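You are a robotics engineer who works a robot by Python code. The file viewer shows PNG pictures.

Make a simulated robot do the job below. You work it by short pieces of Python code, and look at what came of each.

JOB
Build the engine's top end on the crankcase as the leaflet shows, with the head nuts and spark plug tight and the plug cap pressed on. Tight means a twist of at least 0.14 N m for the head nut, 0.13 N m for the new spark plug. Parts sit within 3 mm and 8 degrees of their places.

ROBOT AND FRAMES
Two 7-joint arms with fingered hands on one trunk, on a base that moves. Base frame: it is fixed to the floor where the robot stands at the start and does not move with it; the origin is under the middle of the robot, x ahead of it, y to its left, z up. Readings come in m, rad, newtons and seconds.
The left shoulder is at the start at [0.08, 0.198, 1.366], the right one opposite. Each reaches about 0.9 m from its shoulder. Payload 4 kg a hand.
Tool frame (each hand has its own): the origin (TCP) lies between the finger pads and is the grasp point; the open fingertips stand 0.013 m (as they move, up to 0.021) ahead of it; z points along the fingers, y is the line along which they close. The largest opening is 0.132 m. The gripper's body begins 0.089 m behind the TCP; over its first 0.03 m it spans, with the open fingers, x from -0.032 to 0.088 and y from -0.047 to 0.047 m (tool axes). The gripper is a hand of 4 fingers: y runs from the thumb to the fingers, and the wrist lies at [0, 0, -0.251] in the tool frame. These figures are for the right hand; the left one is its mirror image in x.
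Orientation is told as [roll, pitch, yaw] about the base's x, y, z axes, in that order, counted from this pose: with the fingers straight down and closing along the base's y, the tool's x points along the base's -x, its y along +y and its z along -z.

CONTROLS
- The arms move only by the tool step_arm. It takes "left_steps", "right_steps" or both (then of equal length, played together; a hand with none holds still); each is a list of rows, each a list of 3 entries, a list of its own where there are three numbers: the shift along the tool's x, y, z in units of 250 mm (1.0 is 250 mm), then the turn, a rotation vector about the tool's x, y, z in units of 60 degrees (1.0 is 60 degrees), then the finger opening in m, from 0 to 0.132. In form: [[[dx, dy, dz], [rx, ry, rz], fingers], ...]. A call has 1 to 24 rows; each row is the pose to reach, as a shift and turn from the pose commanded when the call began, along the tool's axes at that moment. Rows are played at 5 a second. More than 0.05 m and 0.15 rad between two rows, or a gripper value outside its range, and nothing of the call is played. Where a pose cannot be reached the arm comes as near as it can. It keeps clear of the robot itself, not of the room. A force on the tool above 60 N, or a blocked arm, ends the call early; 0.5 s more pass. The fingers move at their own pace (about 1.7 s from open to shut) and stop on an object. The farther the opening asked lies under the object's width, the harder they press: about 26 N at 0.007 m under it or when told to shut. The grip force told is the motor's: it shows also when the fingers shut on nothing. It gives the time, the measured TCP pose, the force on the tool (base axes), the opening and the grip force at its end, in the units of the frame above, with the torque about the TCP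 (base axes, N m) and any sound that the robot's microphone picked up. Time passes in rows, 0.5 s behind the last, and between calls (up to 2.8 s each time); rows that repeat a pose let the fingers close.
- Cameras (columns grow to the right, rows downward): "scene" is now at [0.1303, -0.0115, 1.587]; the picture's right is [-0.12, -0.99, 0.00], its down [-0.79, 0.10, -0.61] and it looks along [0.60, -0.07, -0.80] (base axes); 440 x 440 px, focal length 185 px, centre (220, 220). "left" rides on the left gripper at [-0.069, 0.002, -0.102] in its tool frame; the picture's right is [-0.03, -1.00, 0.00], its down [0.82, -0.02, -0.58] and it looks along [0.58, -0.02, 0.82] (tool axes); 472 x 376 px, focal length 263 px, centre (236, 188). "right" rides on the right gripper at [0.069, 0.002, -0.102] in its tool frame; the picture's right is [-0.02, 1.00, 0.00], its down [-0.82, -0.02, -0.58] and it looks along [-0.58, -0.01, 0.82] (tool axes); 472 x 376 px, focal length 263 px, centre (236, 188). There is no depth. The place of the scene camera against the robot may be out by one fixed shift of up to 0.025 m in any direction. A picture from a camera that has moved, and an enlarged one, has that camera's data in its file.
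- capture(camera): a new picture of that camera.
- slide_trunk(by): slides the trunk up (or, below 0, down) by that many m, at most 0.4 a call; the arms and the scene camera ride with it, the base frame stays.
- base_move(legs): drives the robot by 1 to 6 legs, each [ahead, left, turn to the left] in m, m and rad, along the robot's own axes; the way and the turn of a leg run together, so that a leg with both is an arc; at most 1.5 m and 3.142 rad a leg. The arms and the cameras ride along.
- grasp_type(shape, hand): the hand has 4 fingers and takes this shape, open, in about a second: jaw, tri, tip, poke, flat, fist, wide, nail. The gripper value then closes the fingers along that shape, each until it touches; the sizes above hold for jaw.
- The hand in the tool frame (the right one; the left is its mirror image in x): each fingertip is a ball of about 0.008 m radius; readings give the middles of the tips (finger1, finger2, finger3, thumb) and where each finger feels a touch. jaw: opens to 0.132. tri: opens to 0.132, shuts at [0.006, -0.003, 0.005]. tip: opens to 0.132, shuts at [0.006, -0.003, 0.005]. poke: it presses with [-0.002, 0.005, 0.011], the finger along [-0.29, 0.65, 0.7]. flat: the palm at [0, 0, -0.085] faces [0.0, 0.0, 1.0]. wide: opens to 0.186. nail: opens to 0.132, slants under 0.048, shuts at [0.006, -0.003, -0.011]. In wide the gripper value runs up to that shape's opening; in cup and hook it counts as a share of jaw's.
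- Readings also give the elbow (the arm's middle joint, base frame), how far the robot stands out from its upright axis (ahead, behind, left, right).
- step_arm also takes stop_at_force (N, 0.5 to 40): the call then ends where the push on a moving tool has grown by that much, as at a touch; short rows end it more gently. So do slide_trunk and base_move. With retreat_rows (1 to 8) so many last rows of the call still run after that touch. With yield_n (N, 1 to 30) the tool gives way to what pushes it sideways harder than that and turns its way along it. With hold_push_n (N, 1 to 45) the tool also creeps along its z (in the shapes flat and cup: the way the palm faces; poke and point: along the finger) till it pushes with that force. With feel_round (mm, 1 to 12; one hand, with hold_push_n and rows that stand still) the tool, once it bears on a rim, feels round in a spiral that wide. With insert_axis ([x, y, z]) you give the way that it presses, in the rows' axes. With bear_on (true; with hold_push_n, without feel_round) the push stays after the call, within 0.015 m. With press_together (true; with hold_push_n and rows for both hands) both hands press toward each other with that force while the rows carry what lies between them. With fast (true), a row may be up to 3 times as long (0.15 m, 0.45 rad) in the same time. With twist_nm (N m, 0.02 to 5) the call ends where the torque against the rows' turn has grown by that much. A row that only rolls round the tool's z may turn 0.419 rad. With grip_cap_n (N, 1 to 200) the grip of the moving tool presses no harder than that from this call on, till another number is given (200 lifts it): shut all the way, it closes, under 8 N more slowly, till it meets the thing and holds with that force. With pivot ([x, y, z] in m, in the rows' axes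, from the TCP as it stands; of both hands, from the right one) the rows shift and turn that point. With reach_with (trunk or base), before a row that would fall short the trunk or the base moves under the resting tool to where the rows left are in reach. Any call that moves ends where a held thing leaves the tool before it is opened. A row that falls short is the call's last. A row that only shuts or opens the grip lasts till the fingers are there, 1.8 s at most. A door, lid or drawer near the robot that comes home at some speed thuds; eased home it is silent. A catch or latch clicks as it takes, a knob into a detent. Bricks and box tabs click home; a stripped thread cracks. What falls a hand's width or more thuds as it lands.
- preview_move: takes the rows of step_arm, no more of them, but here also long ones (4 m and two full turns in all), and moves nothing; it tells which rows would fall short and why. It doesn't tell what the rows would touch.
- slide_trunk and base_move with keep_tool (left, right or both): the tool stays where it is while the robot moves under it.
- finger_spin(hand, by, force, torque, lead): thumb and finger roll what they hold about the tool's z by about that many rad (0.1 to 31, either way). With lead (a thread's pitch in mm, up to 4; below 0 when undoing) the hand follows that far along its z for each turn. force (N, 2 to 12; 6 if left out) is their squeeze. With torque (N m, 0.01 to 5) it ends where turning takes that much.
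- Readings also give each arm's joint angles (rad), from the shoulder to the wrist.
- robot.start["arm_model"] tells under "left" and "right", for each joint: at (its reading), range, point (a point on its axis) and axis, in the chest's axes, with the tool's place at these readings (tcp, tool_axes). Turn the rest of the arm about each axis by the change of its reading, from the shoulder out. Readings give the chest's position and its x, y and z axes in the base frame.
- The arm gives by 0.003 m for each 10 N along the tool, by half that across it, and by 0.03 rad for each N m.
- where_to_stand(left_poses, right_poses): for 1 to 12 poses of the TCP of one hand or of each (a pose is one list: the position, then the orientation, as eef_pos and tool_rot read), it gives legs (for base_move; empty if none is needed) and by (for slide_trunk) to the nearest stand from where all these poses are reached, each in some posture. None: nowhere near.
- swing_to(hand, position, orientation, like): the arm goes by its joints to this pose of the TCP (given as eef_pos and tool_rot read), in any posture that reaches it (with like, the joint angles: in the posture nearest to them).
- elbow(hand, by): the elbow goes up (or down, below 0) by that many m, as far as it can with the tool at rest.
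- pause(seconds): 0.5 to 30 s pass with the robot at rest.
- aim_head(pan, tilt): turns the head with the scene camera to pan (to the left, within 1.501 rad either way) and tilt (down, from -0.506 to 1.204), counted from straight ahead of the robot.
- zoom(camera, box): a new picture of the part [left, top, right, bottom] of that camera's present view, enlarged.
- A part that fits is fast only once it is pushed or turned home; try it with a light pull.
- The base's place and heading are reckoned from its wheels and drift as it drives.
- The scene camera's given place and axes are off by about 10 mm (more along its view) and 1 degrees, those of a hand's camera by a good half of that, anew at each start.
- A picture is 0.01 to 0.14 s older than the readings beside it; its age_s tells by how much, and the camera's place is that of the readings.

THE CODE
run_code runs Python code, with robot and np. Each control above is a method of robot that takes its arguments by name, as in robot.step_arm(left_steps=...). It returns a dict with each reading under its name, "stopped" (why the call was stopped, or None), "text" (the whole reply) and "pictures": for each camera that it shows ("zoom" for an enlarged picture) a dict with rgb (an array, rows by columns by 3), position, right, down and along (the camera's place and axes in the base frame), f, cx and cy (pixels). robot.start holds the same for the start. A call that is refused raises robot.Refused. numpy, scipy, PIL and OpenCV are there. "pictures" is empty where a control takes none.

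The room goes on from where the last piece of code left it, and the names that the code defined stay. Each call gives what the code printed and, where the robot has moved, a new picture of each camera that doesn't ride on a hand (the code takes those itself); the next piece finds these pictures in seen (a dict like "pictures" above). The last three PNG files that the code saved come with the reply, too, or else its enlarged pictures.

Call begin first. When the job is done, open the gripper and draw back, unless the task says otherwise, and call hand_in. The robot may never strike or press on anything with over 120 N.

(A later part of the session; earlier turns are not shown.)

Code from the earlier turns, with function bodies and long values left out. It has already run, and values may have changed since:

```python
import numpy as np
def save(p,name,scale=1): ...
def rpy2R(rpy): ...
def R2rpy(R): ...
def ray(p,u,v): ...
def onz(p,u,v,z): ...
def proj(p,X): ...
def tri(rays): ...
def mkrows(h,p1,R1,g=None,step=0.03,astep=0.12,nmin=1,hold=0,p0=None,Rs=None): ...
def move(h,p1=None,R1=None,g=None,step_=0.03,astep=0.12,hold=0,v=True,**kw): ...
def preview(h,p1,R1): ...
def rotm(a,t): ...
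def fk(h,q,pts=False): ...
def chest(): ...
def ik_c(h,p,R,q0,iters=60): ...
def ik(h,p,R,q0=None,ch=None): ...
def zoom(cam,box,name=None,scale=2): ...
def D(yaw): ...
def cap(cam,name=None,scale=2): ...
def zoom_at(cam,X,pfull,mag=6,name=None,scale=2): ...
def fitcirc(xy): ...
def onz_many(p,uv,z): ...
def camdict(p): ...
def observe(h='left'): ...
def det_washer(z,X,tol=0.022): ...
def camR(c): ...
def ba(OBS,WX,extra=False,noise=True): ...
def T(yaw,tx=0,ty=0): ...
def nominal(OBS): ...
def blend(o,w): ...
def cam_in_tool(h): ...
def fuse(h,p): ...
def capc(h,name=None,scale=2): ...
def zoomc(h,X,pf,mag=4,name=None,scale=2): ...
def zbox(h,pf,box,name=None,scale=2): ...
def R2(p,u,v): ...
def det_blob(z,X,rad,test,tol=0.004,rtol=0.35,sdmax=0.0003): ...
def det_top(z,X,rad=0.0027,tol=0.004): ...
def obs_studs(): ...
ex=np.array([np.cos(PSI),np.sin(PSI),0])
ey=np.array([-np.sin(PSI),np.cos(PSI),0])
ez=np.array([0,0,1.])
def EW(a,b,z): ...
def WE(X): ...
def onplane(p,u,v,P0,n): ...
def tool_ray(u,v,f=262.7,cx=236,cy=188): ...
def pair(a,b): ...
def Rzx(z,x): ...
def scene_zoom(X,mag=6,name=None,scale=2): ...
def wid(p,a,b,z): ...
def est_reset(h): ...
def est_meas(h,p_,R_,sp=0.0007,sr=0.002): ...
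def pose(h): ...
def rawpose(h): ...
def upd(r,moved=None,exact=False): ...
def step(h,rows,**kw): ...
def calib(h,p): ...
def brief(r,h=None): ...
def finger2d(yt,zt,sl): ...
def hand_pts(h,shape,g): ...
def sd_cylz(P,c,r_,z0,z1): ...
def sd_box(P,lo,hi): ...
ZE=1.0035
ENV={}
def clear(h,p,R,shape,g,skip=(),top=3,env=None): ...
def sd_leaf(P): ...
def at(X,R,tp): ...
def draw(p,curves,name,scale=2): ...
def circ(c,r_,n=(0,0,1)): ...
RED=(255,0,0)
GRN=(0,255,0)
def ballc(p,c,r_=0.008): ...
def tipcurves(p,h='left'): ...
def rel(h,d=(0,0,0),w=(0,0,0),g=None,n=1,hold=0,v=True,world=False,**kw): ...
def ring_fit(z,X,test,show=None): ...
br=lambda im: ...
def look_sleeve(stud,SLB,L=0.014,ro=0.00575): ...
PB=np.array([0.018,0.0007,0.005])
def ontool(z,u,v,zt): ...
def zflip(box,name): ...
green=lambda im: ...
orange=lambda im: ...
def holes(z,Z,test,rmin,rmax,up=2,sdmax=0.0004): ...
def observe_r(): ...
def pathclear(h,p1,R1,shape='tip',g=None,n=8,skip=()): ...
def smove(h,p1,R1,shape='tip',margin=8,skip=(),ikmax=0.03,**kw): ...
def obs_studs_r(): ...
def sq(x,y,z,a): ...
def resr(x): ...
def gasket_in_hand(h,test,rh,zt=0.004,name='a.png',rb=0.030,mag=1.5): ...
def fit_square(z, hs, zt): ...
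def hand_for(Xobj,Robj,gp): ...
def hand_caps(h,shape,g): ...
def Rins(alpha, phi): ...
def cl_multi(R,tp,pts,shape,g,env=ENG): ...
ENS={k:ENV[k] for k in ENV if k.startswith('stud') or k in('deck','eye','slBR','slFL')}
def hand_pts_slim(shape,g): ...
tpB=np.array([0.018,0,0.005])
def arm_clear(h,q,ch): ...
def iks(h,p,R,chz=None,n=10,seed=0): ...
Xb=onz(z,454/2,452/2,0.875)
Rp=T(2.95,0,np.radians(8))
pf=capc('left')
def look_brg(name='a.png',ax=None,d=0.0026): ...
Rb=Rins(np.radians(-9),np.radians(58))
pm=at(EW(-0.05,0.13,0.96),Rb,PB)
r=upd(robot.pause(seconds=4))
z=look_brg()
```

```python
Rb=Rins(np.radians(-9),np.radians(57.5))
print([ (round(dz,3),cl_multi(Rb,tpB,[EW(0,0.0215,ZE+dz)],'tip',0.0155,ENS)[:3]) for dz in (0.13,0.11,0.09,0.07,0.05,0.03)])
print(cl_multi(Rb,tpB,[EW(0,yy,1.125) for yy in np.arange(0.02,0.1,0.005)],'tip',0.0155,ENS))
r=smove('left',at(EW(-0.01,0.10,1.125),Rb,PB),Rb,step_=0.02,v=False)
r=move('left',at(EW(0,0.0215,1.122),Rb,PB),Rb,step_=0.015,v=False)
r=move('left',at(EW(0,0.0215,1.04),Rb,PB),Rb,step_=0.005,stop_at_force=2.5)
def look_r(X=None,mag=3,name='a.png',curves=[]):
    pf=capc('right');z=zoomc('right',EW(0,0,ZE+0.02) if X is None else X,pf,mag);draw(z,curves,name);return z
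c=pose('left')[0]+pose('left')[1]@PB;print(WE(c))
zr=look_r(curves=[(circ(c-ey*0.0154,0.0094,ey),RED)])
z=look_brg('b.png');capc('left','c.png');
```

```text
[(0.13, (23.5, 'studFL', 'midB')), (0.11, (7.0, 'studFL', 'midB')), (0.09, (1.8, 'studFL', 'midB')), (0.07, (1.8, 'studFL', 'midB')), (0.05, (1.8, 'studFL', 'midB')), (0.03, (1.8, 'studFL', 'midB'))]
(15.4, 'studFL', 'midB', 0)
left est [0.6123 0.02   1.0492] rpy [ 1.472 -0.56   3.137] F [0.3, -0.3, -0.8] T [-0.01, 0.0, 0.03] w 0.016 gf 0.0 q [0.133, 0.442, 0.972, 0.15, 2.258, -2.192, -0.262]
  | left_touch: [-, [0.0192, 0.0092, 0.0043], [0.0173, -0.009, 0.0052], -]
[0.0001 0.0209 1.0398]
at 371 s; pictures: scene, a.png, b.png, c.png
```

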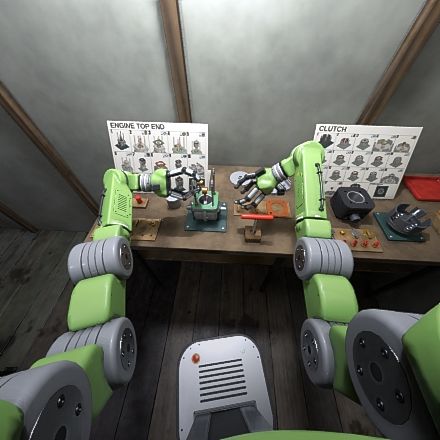

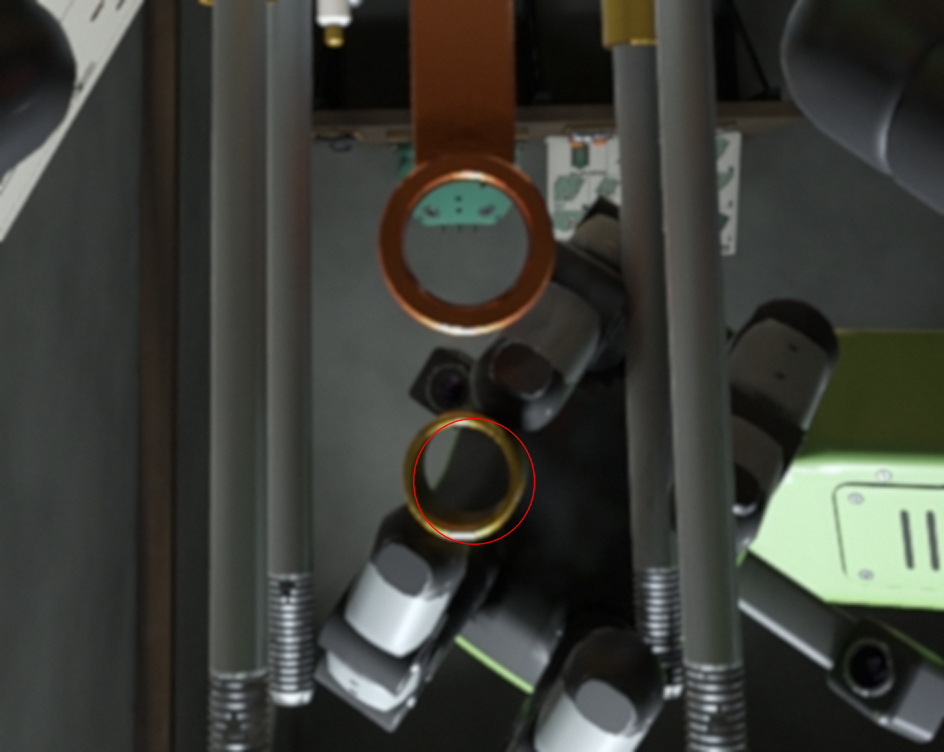

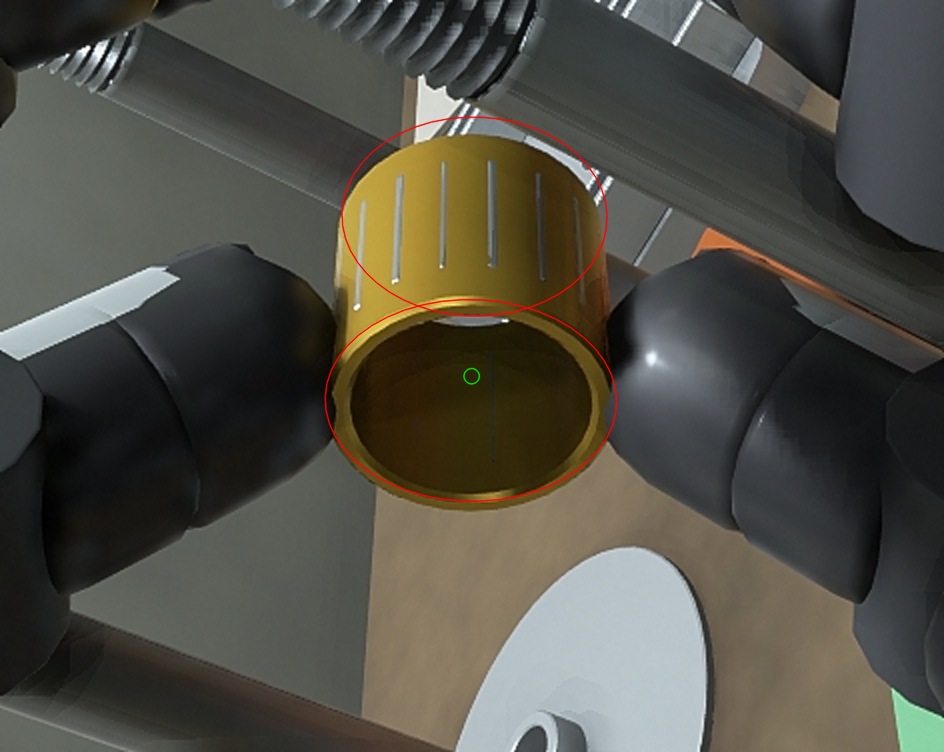

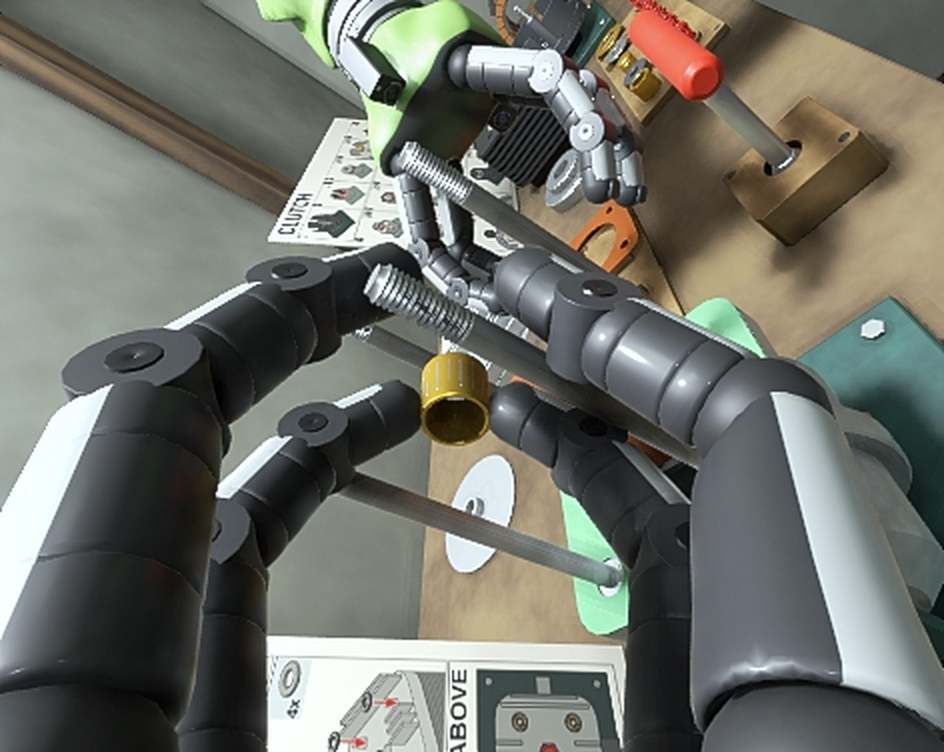

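```python
def onE(z,u,v,ye): return WE(onplane(z,u/2,v/2,EW(0,ye,0),ey))
eye=onE(zr,466,243,-0.009);bi=onE(zr,465,476,0.0055);print(eye,bi,bi-eye)
d=-(bi-eye);dx=d[0]*0.7
r=rel('left',ex*dx+ey*0.0047+ez*(-0.008),n=4,world=True,stop_at_force=2.5)
if not r['stopped']: r=rel('left',ez*(d[2]+0.008),n=10,world=True,stop_at_force=2.5)
c=pose('left')[0]+pose('left')[1]@PB;print(WE(c))
zr=look_r(EW(0,0,ZE),5)
pf=capc('left');z=zoomc('left',pf['tcp']+pf['Rt']@(PB+[0,0,0.008]),pf,3.5)
draw(z,[(circ(EW(0,0.009,ZE),0.0099,ey),GRN),(circ(EW(0,0.009,ZE),0.0135,ey),GRN)],'b.png')
```

```text
[ 0.0004 -0.009   1.0034] [0.0015 0.0055 1.0391] [0.0011 0.0145 0.0357]
left est [0.612  0.0247 1.0413] rpy [ 1.474 -0.561  3.136] F [0.1, 0.2, 0.0] T [0.01, -0.03, 0.03] w 0.0153 gf 0.1 q [0.141, 0.447, 0.951, 0.147, 2.262, -2.204, -0.274]
  | left_touch: [-, [0.0191, 0.0095, 0.0052], [0.0175, -0.0088, 0.0045], -]
left est [0.6122 0.0248 1.0138] rpy [ 1.474 -0.561  3.136] F [-0.4, 0.3, 0.4] T [0.03, -0.03, -0.03] w 0.0157 gf 0.0 q [0.143, 0.471, 0.864, 0.147, 2.244, -2.196, -0.34]
  | left_touch: [-, [0.0195, 0.0087, 0.0048], [0.0178, -0.0094, 0.0051], -]
[-0.0009  0.0255  1.0044]
at 375 s; pictures: scene, a.png, b.png
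```

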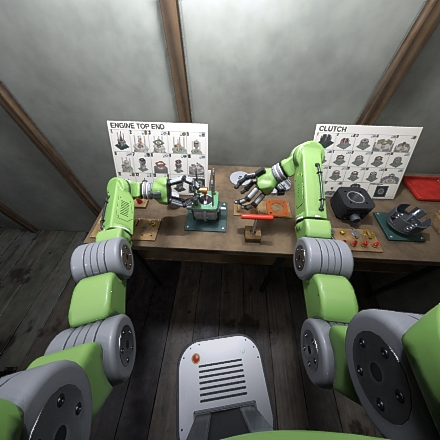

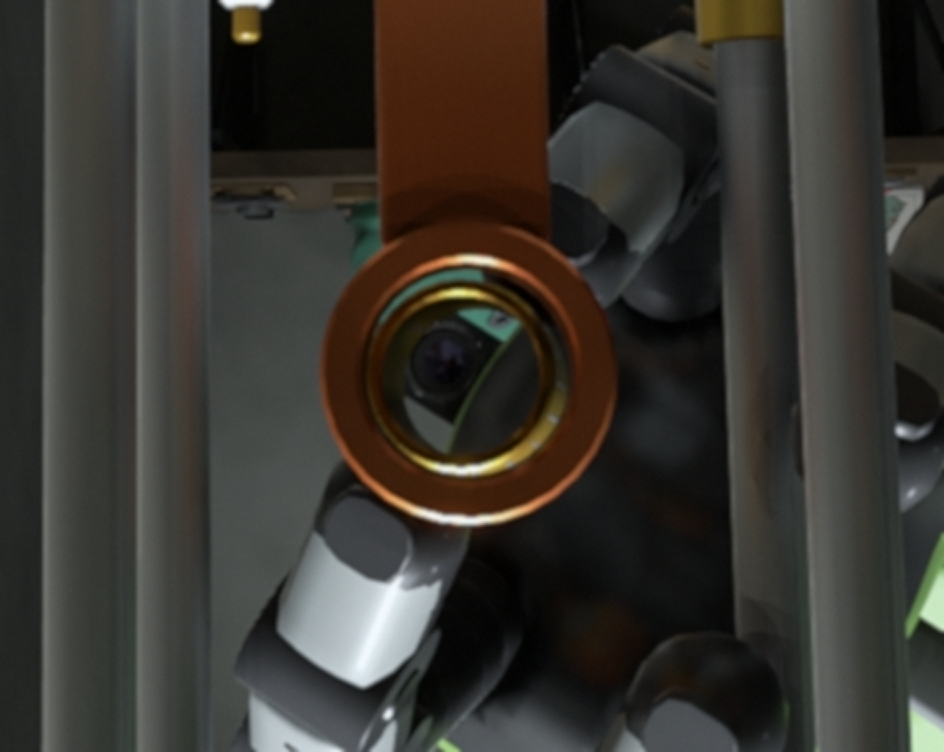

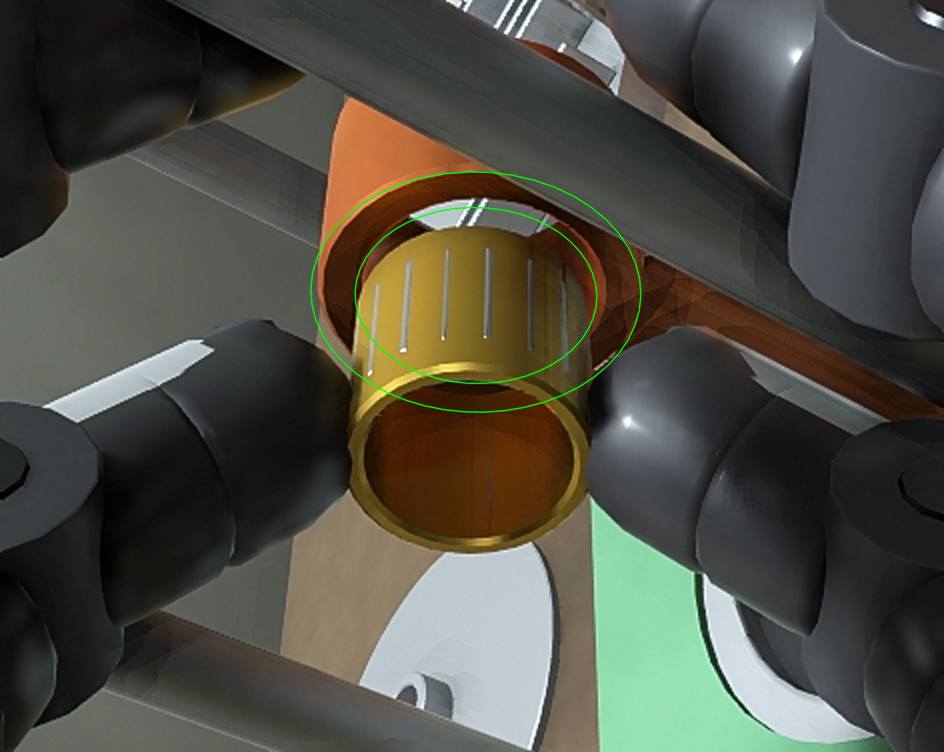

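```python
r=rel('left',-ex*0.0006-ez*0.0009,n=1,world=True,v=False)
r=rel('left',-ey*0.0042,n=6,world=True,stop_at_force=2.5)
def look2():
    global zr,z
    c=pose('left')[0]+pose('left')[1]@PB;print('pinch at',WE(c))
    zr=look_r(EW(0,0,ZE),5)
    pf=capc('left');z=zoomc('left',pf['tcp']+pf['Rt']@(PB+[0,0,0.005]),pf,3.5,'b.png')
look2()
```

```text
left est [0.6122 0.0205 1.0124] rpy [ 1.474 -0.561  3.136] F [0.3, 0.4, 1.2] T [-0.01, 0.03, 0.02] w 0.0158 gf 0.0 q [0.136, 0.468, 0.862, 0.154, 2.238, -2.183, -0.349]
STOPPED: stopped in row 6 (left hand): the force on the tool changed by as much as was asked; the commanded pose now lies on the row's line, as far along as the tool got
  | left_touch: [-, [0.0189, 0.0098, 0.0049], [0.0176, -0.0077, 0.0051], -]
  | stopped in row 6 (left hand): the force on the tool changed by as much as was asked; the commanded pose now lies on the row's line, as far along as the tool got
pinch at [-0.0001  0.0213  1.003 ]
at 378 s; pictures: scene, a.png, b.png
```

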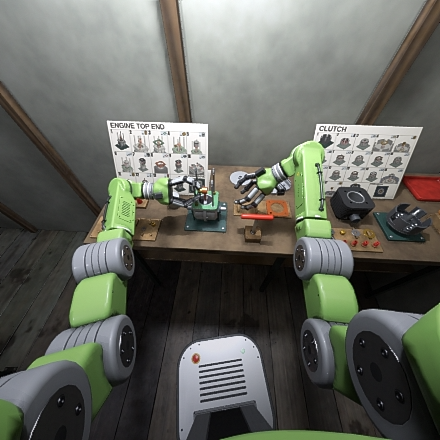

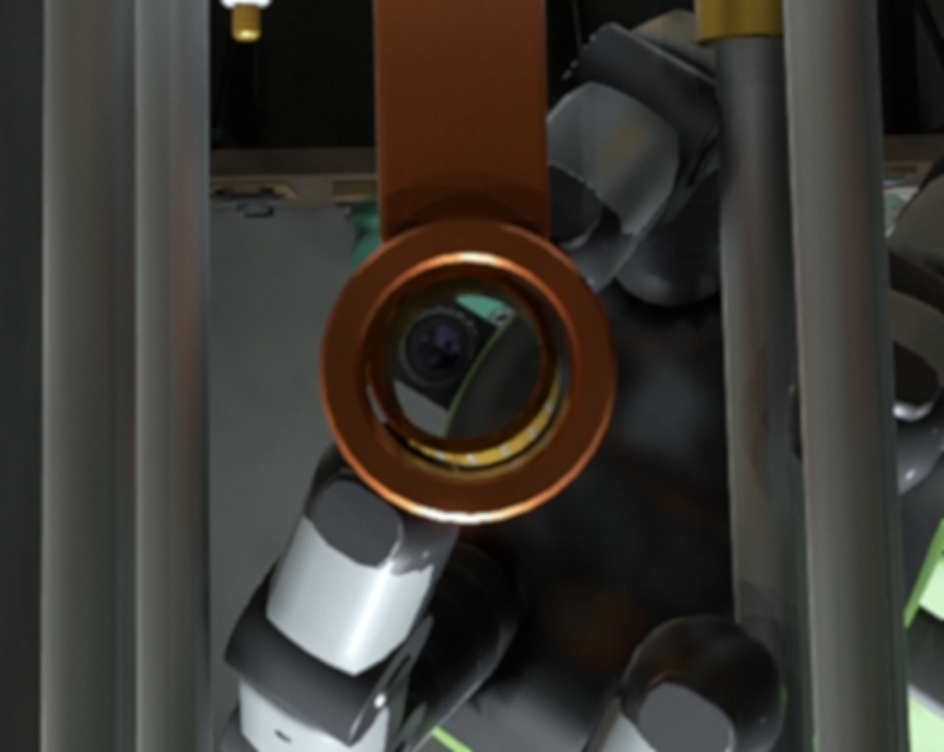

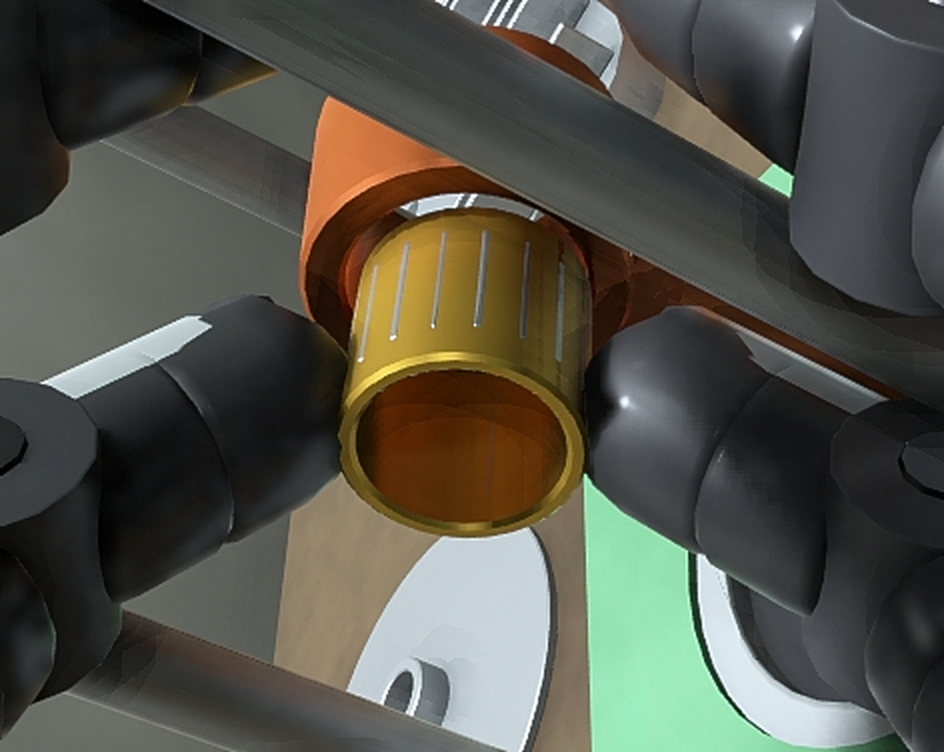

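```python
r=rel('left',ey*0.0008+ez*0.0011-ex*0.0004,n=2,world=True,hold=1)
look2()
```

```text
left est [0.6123 0.0219 1.0134] rpy [ 1.474 -0.562  3.136] F [0.9, 1.1, 0.8] T [-0.01, -0.02, 0.0] w 0.0154 gf 0.0 q [0.138, 0.461, 0.871, 0.154, 2.241, -2.189, -0.344]
  | left_touch: [-, [0.0193, 0.0093, 0.0055], [0.0182, -0.009, 0.0052], -]
pinch at [-0.0003  0.0227  1.004 ]
at 379 s; pictures: scene, a.png, b.png
```

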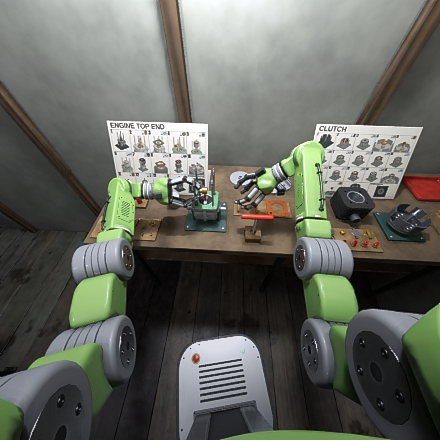

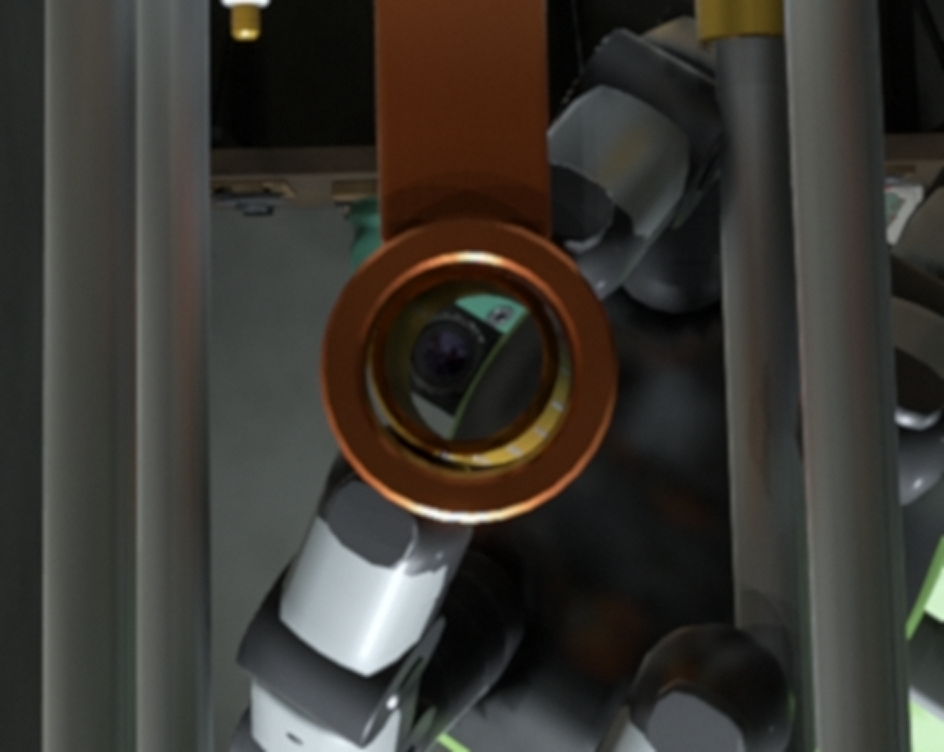

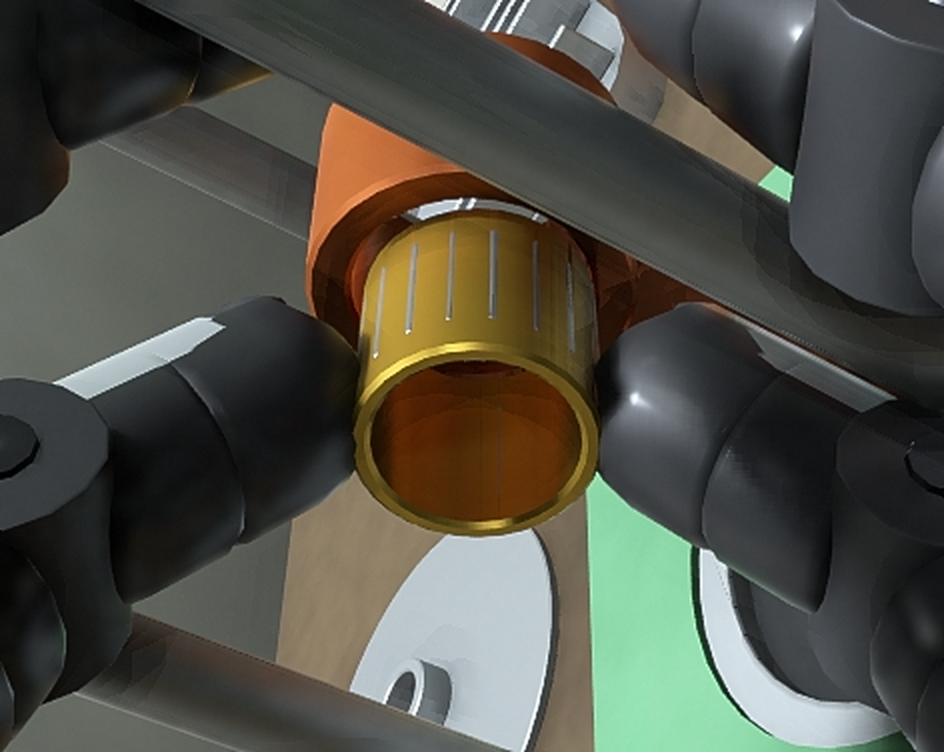

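```python
r=rel('left',ez*0.0011,n=1,world=True,v=False)
r=rel('left',-ey*0.002,n=3,world=True,hold=2)
look2()
```

```text
left est [0.6114 0.0204 1.0147] rpy [ 1.474 -0.56   3.136] F [3.0, 0.8, 0.0] T [0.05, -0.06, -0.06] w 0.0147 gf 0.0 q [0.136, 0.456, 0.88, 0.157, 2.239, -2.187, -0.342]
  | left_mean force: [2.96, 1.67, -0.18]
  | left_touch: [-, [0.0198, 0.0094, 0.0052], [0.0105, -0.0352, -0.0066], -]
  | right_mean force: [-0.04, -0.27, -0.1]
pinch at [-0.0009  0.0211  1.0053]
at 381 s; pictures: scene, a.png, b.png
```

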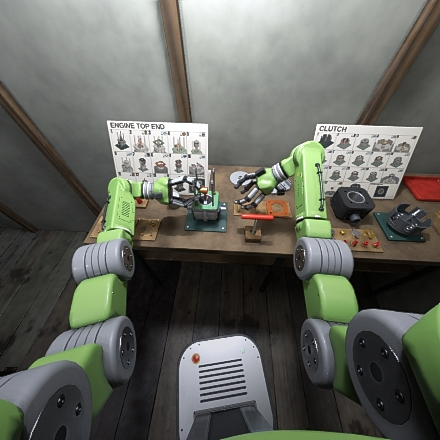

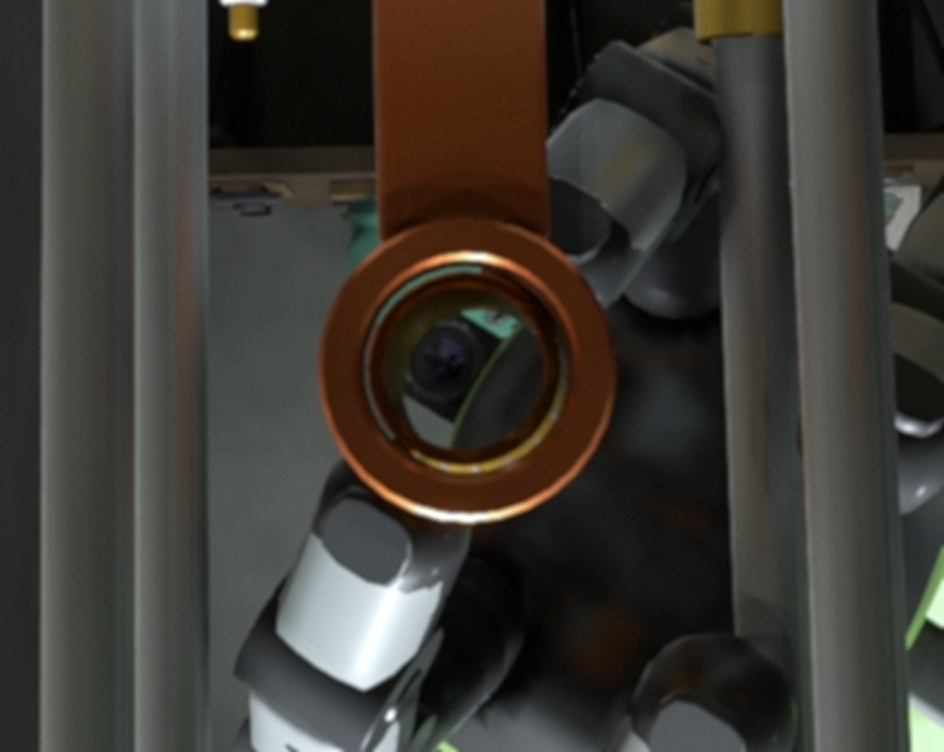

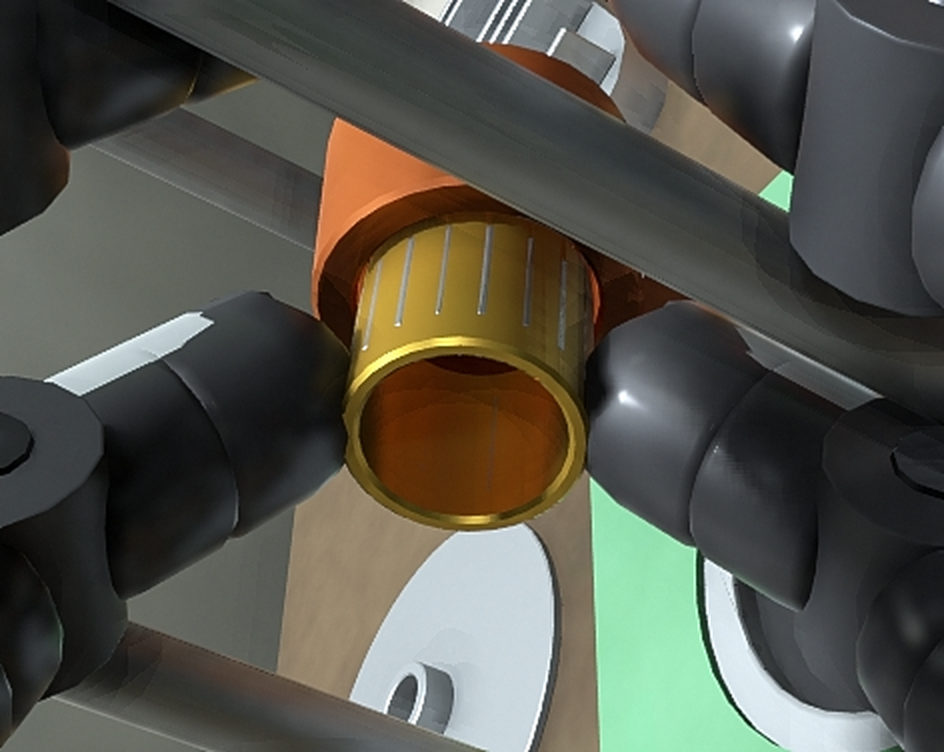

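```python
r=rel('left',ex*0.0012-ez*0.0010-ey*0.0008,w=-ey*np.radians(2.5),n=3,world=True,hold=2,pivot=list(PB))
look2()
```

```text
left est [0.612  0.0197 1.0129] rpy [ 1.484 -0.517  3.131] F [0.3, 0.1, 0.3] T [0.01, -0.02, -0.01] w 0.0158 gf 0.1 q [0.133, 0.461, 0.855, 0.168, 2.246, -2.182, -0.387]
  | left_mean force: [0.37, 0.04, 0.23]
  | left_touch: [-, [0.0191, 0.0084, 0.0045], [0.0177, -0.0098, 0.0047], -]
  | right_mean force: [0.2, 0.24, -0.22]
pinch at [0.0003 0.0205 1.0043]
at 382 s; pictures: scene, a.png, b.png
```

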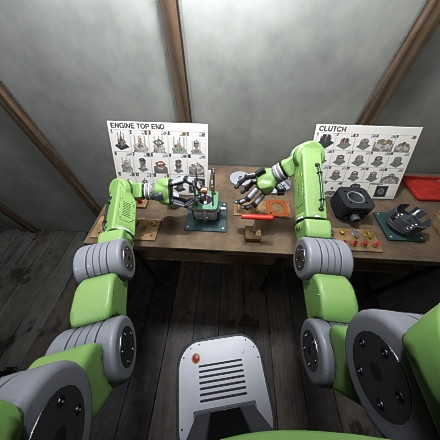

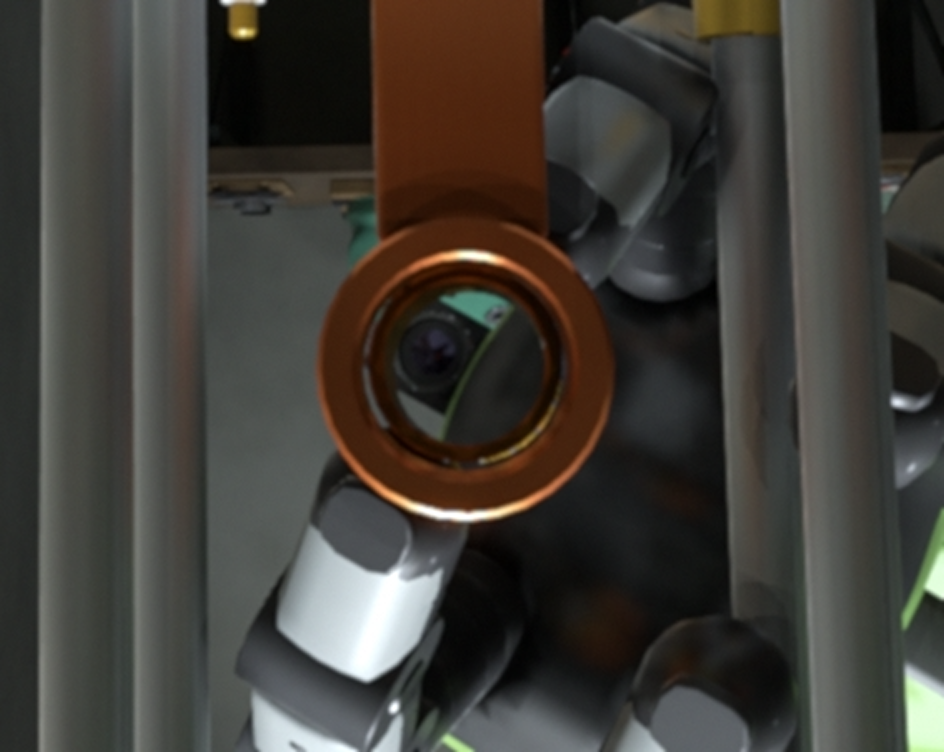

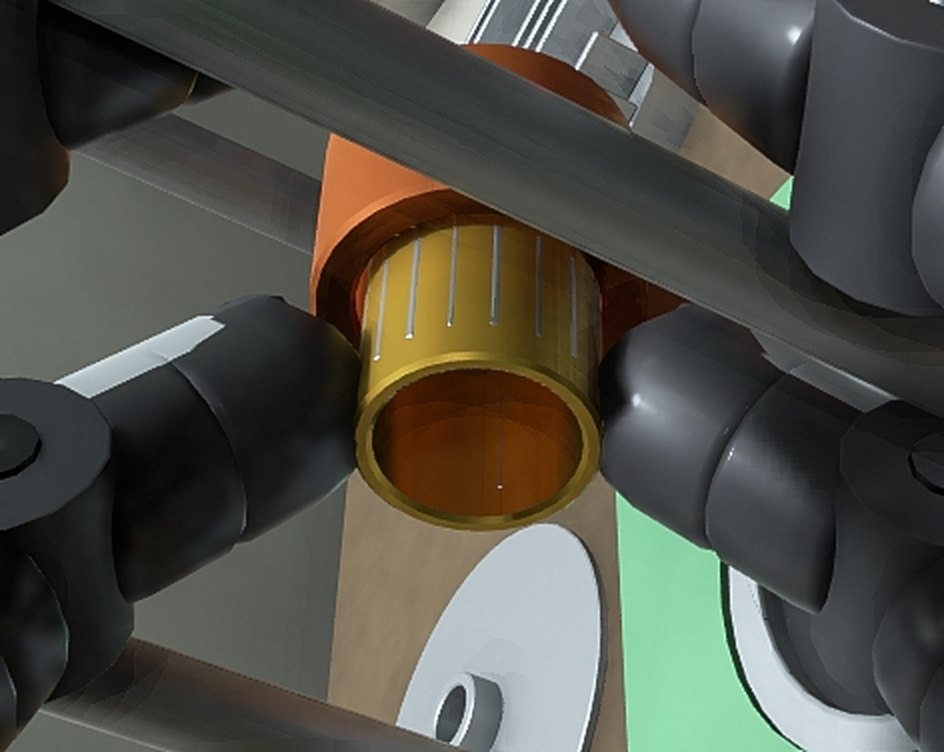

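```python
r=rel('left',ex*0.0003-ey*0.0042,w=-ey*np.radians(1.0),n=6,world=True,hold=2,pivot=list(PB))
look2()
```

```text
left est [0.6113 0.0159 1.0126] rpy [ 1.488 -0.501  3.128] F [-0.4, 1.1, -0.1] T [0.01, 0.01, -0.02] w 0.0152 gf 0.1 q [0.127, 0.449, 0.86, 0.182, 2.243, -2.171, -0.41]
  | left_mean force: [0.37, 0.21, 0.06]
  | left_touch: [-, [0.019, 0.0091, 0.0045], [0.0184, -0.0096, 0.0067], -]
  | right_mean force: [0.35, -0.09, -0.15]
pinch at [0.0005 0.0166 1.0042]
at 384 s; pictures: scene, a.png, b.png
```

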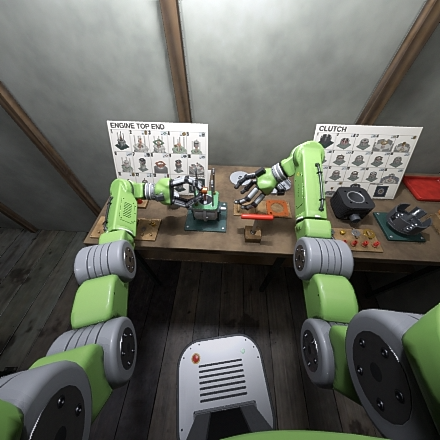

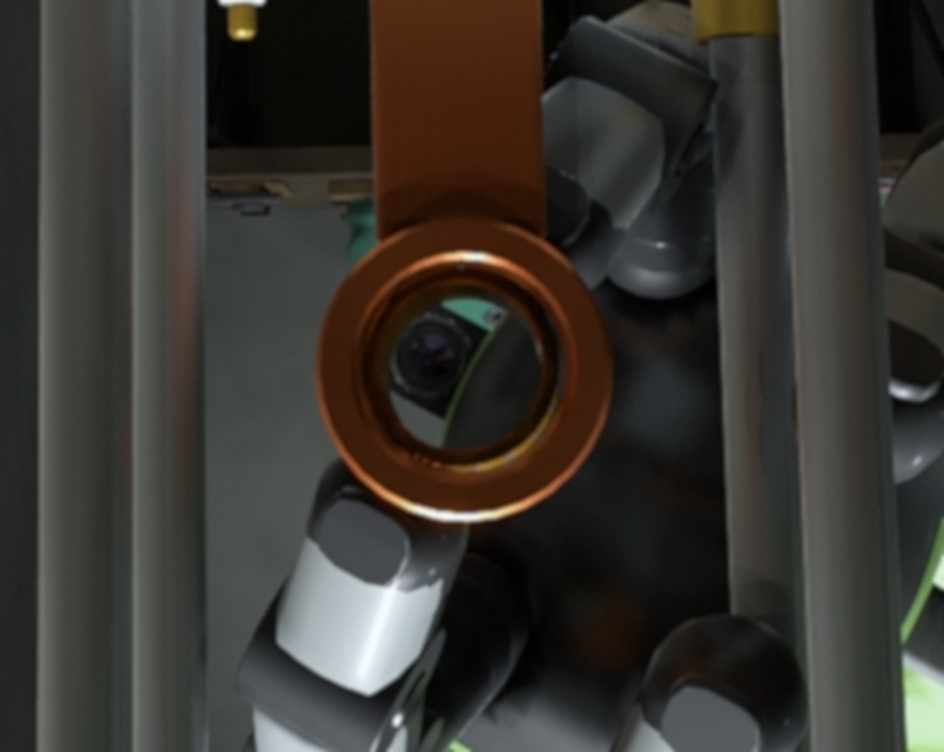

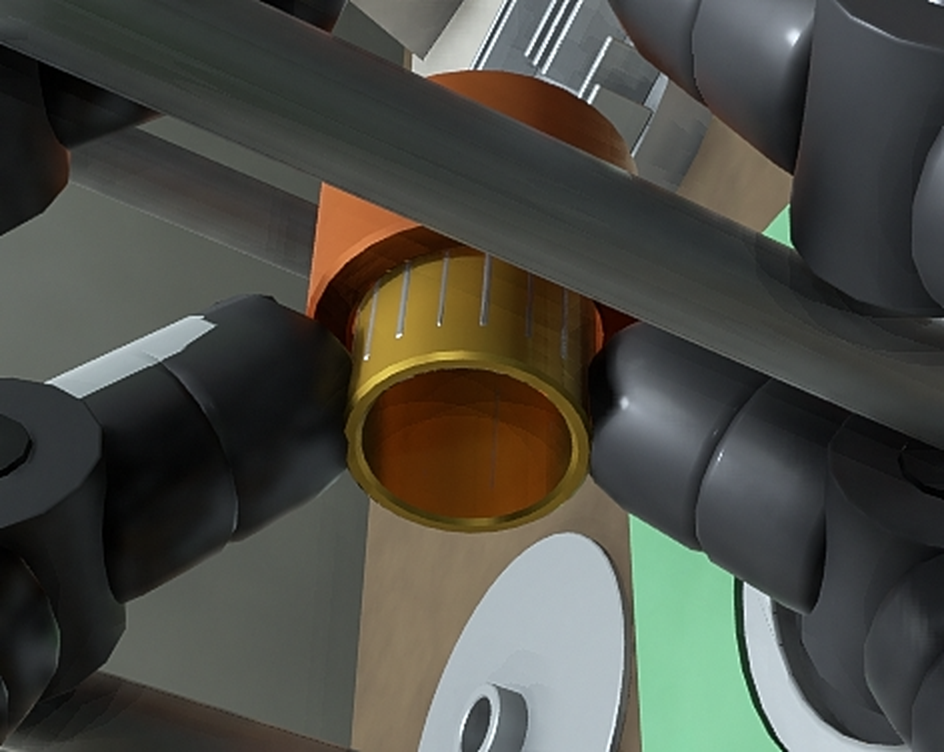

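```python
r=rel('left',ex*0.0002-ey*0.0018,n=3,world=True,hold=2)
look2()
```

```text
left est [0.6111 0.0146 1.0123] rpy [ 1.488 -0.499  3.128] F [1.2, 3.3, 0.2] T [0.03, -0.04, 0.03] w 0.0158 gf 0.0 q [0.126, 0.438, 0.871, 0.187, 2.239, -2.168, -0.41]
  | left_mean force: [1.26, 2.89, -0.19]
  | left_touch: [-, [0.0178, 0.0098, 0.0061], [0.0174, -0.0114, 0.0089], -]
  | right_mean force: [-0.37, -0.11, -0.09]
pinch at [0.0005 0.0153 1.004 ]
at 385 s; pictures: scene, a.png, b.png
```

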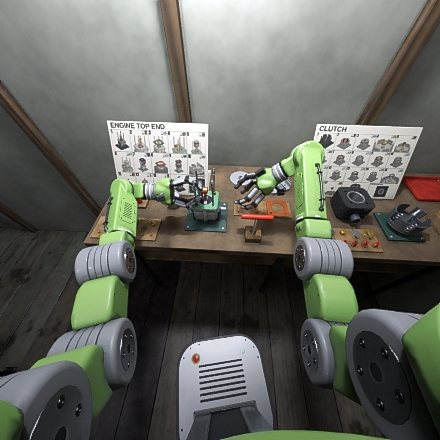

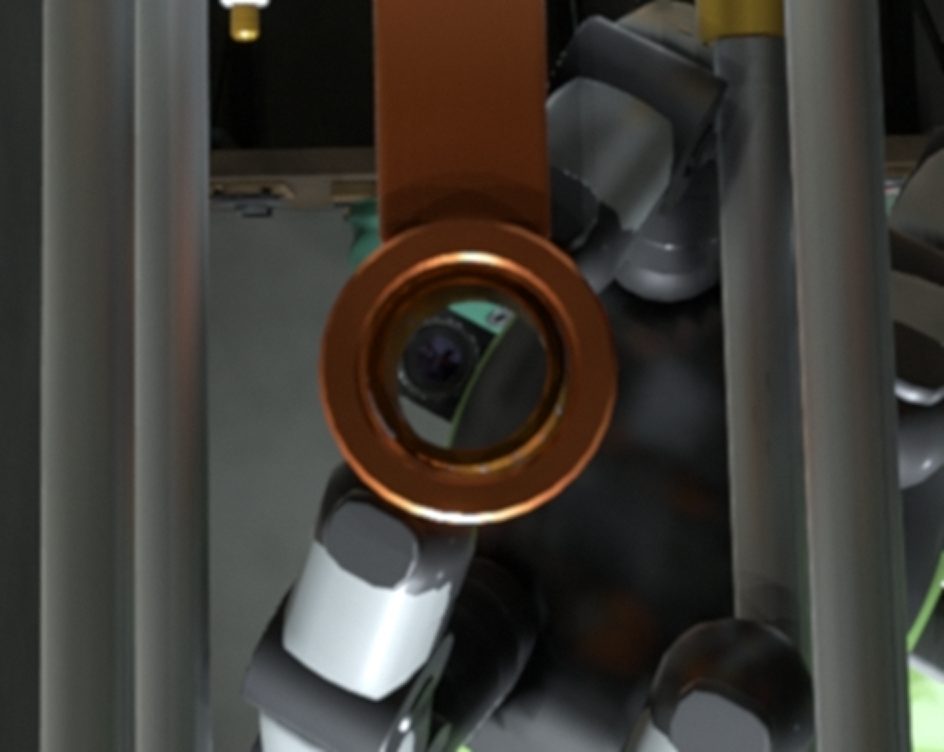

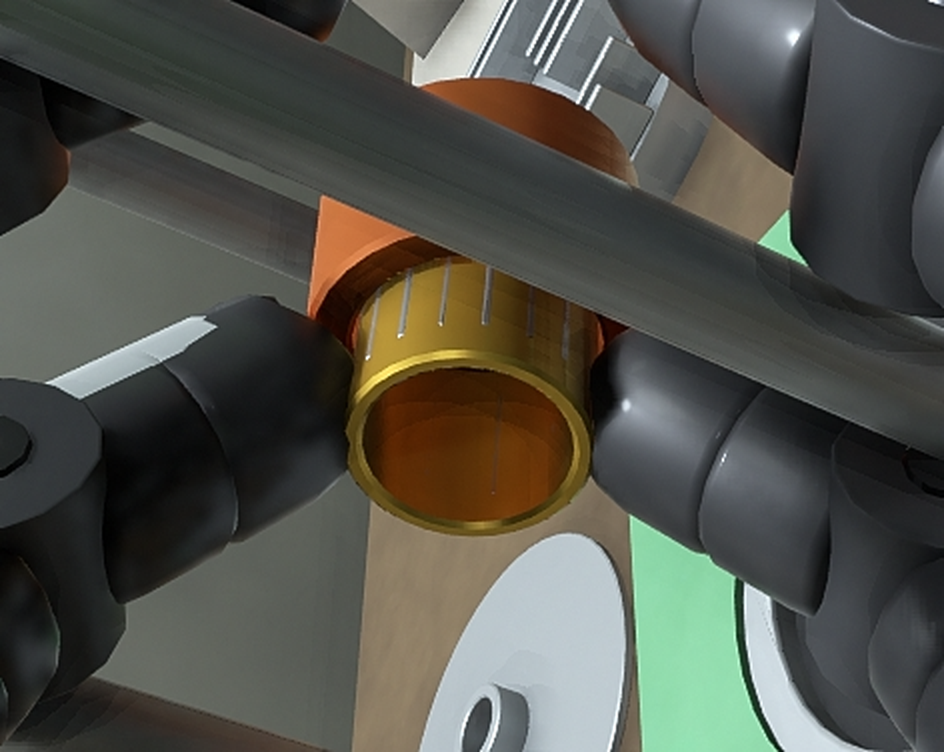

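```python
r=rel('left',ey*0.005,w=ey*np.radians(1.0),n=5,world=True,pivot=list(PB),v=False)
r=rel('left',ey*0.0045-ex*0.0005,w=ey*np.radians(2.5),n=5,world=True,pivot=list(PB),hold=1)
print('pinch',WE(pose('left')[0]+pose('left')[1]@PB))
r=rel('left',ez*0.028,n=8,world=True,stop_at_force=3)
if not r['stopped']:
    r=move('left',at(EW(0.0002,0.021,1.04),Rb,PB),Rb,step_=0.004,v=False)
    r=move('left',at(EW(0.0002,0.021,1.125),Rb,PB),Rb,step_=0.008,stop_at_force=3)
z=look_brg('a.png')
```

```text
left est [0.6129 0.0238 1.0133] rpy [ 1.475 -0.559  3.134] F [0.4, -0.1, 0.3] T [0.03, 0.03, -0.02] w 0.015 gf 0.0 q [0.14, 0.475, 0.855, 0.155, 2.241, -2.194, -0.342]
  | left_touch: [-, [0.0188, 0.0095, 0.004], [0.0183, -0.0092, 0.0057], -]
pinch [-0.      0.0246  1.0039]
left est [0.6126 0.0237 1.0413] rpy [ 1.474 -0.559  3.135] F [-0.2, 0.0, -1.2] T [0.01, -0.05, -0.01] w 0.0156 gf 0.0 q [0.14, 0.44, 0.944, 0.168, 2.26, -2.204, -0.267]
  | left_touch: [-, [0.0185, 0.0091, 0.0053], [0.0185, -0.0093, 0.0052], -]
left est [0.6121 0.0198 1.1344] rpy [ 1.471 -0.56   3.137] F [-0.5, -0.4, 0.5] T [0.03, 0.0, 0.0] w 0.0151 gf 0.1 q [0.133, 0.447, 1.119, 0.192, 2.309, -2.217, -0.052]
  | left_touch: [-, [0.0188, 0.0096, 0.0051], [0.0179, -0.0089, 0.0055], -]
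at 395 s; pictures: scene, a.png
```

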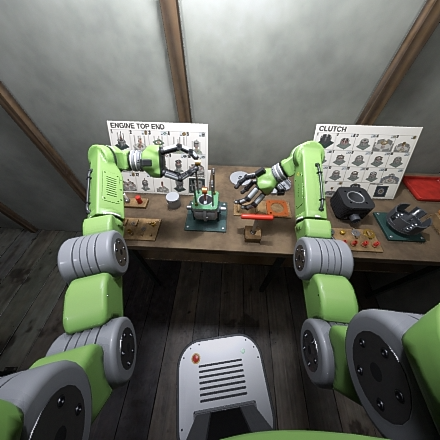

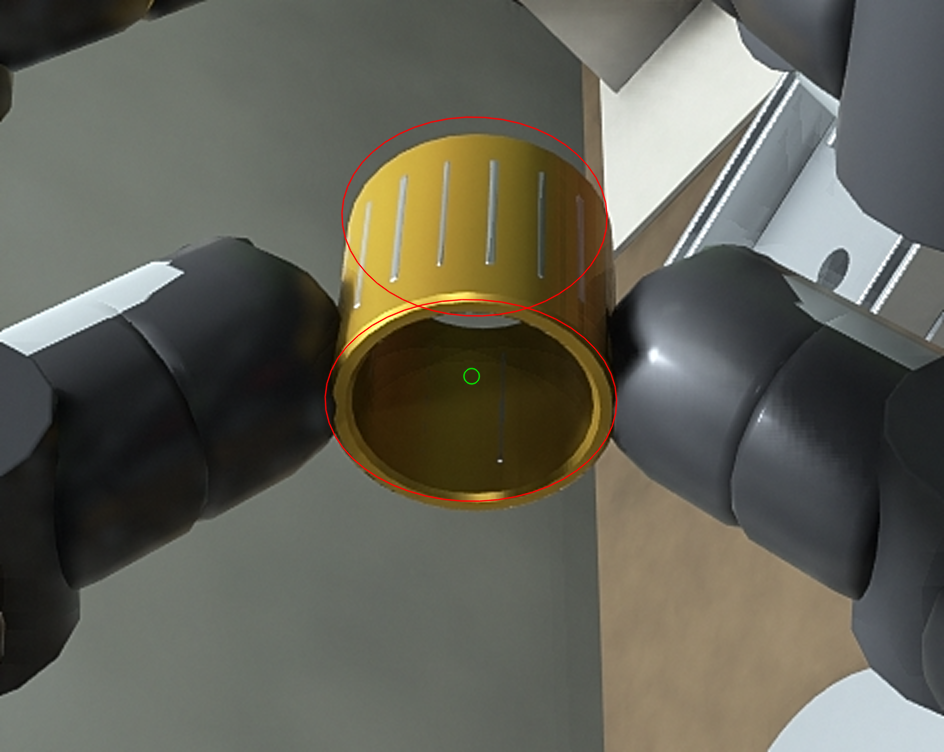

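```python
r=smove('left',at(EW(-0.03,0.14,1.10),Rb,PB),Rb,step_=0.02,v=False)
Rp=T(2.95,0,np.radians(4))
Xb=np.array([0.6094,0.4287,0.875])
r=smove('left',at(Xb+[0,0,0.05],Rp,PB),Rp,step_=0.02,astep=0.08,v=False)
r=move('left',at(Xb+[0,0,0.004],Rp,PB),Rp,step_=0.01)
z=look_brg('b.png',ax=np.array([-np.sin(0.07),0,np.cos(0.07)]))
r=move('left',at(Xb+[0,0,-0.003],Rp,PB),Rp,step_=0.001,hold=1)
z=look_brg('a.png',ax=np.array([-np.sin(0.07),0,np.cos(0.07)]))
```

```text
left est [0.5918 0.4331 0.8835] rpy [-0.     0.069  2.951] F [0.1, 0.5, 0.4] T [0.0, -0.01, 0.0] w 0.0155 gf 0.0 q [0.45, 0.548, 0.457, 0.942, 0.969, -2.423, -1.269]
  | left_touch: [-, [0.0181, 0.0088, 0.0055], [0.018, -0.0087, 0.0047], -]
left est [0.5913 0.4326 0.8759] rpy [-0.     0.071  2.951] F [-0.3, -0.1, 0.6] T [0.0, 0.03, 0.03] w 0.0147 gf 0.1 q [0.452, 0.538, 0.443, 0.956, 0.949, -2.389, -1.292]
  | left_touch: [-, [0.0196, 0.0094, 0.006], [0.0181, -0.0089, 0.0063], -]
at 412 s; pictures: scene, b.png, a.png
```

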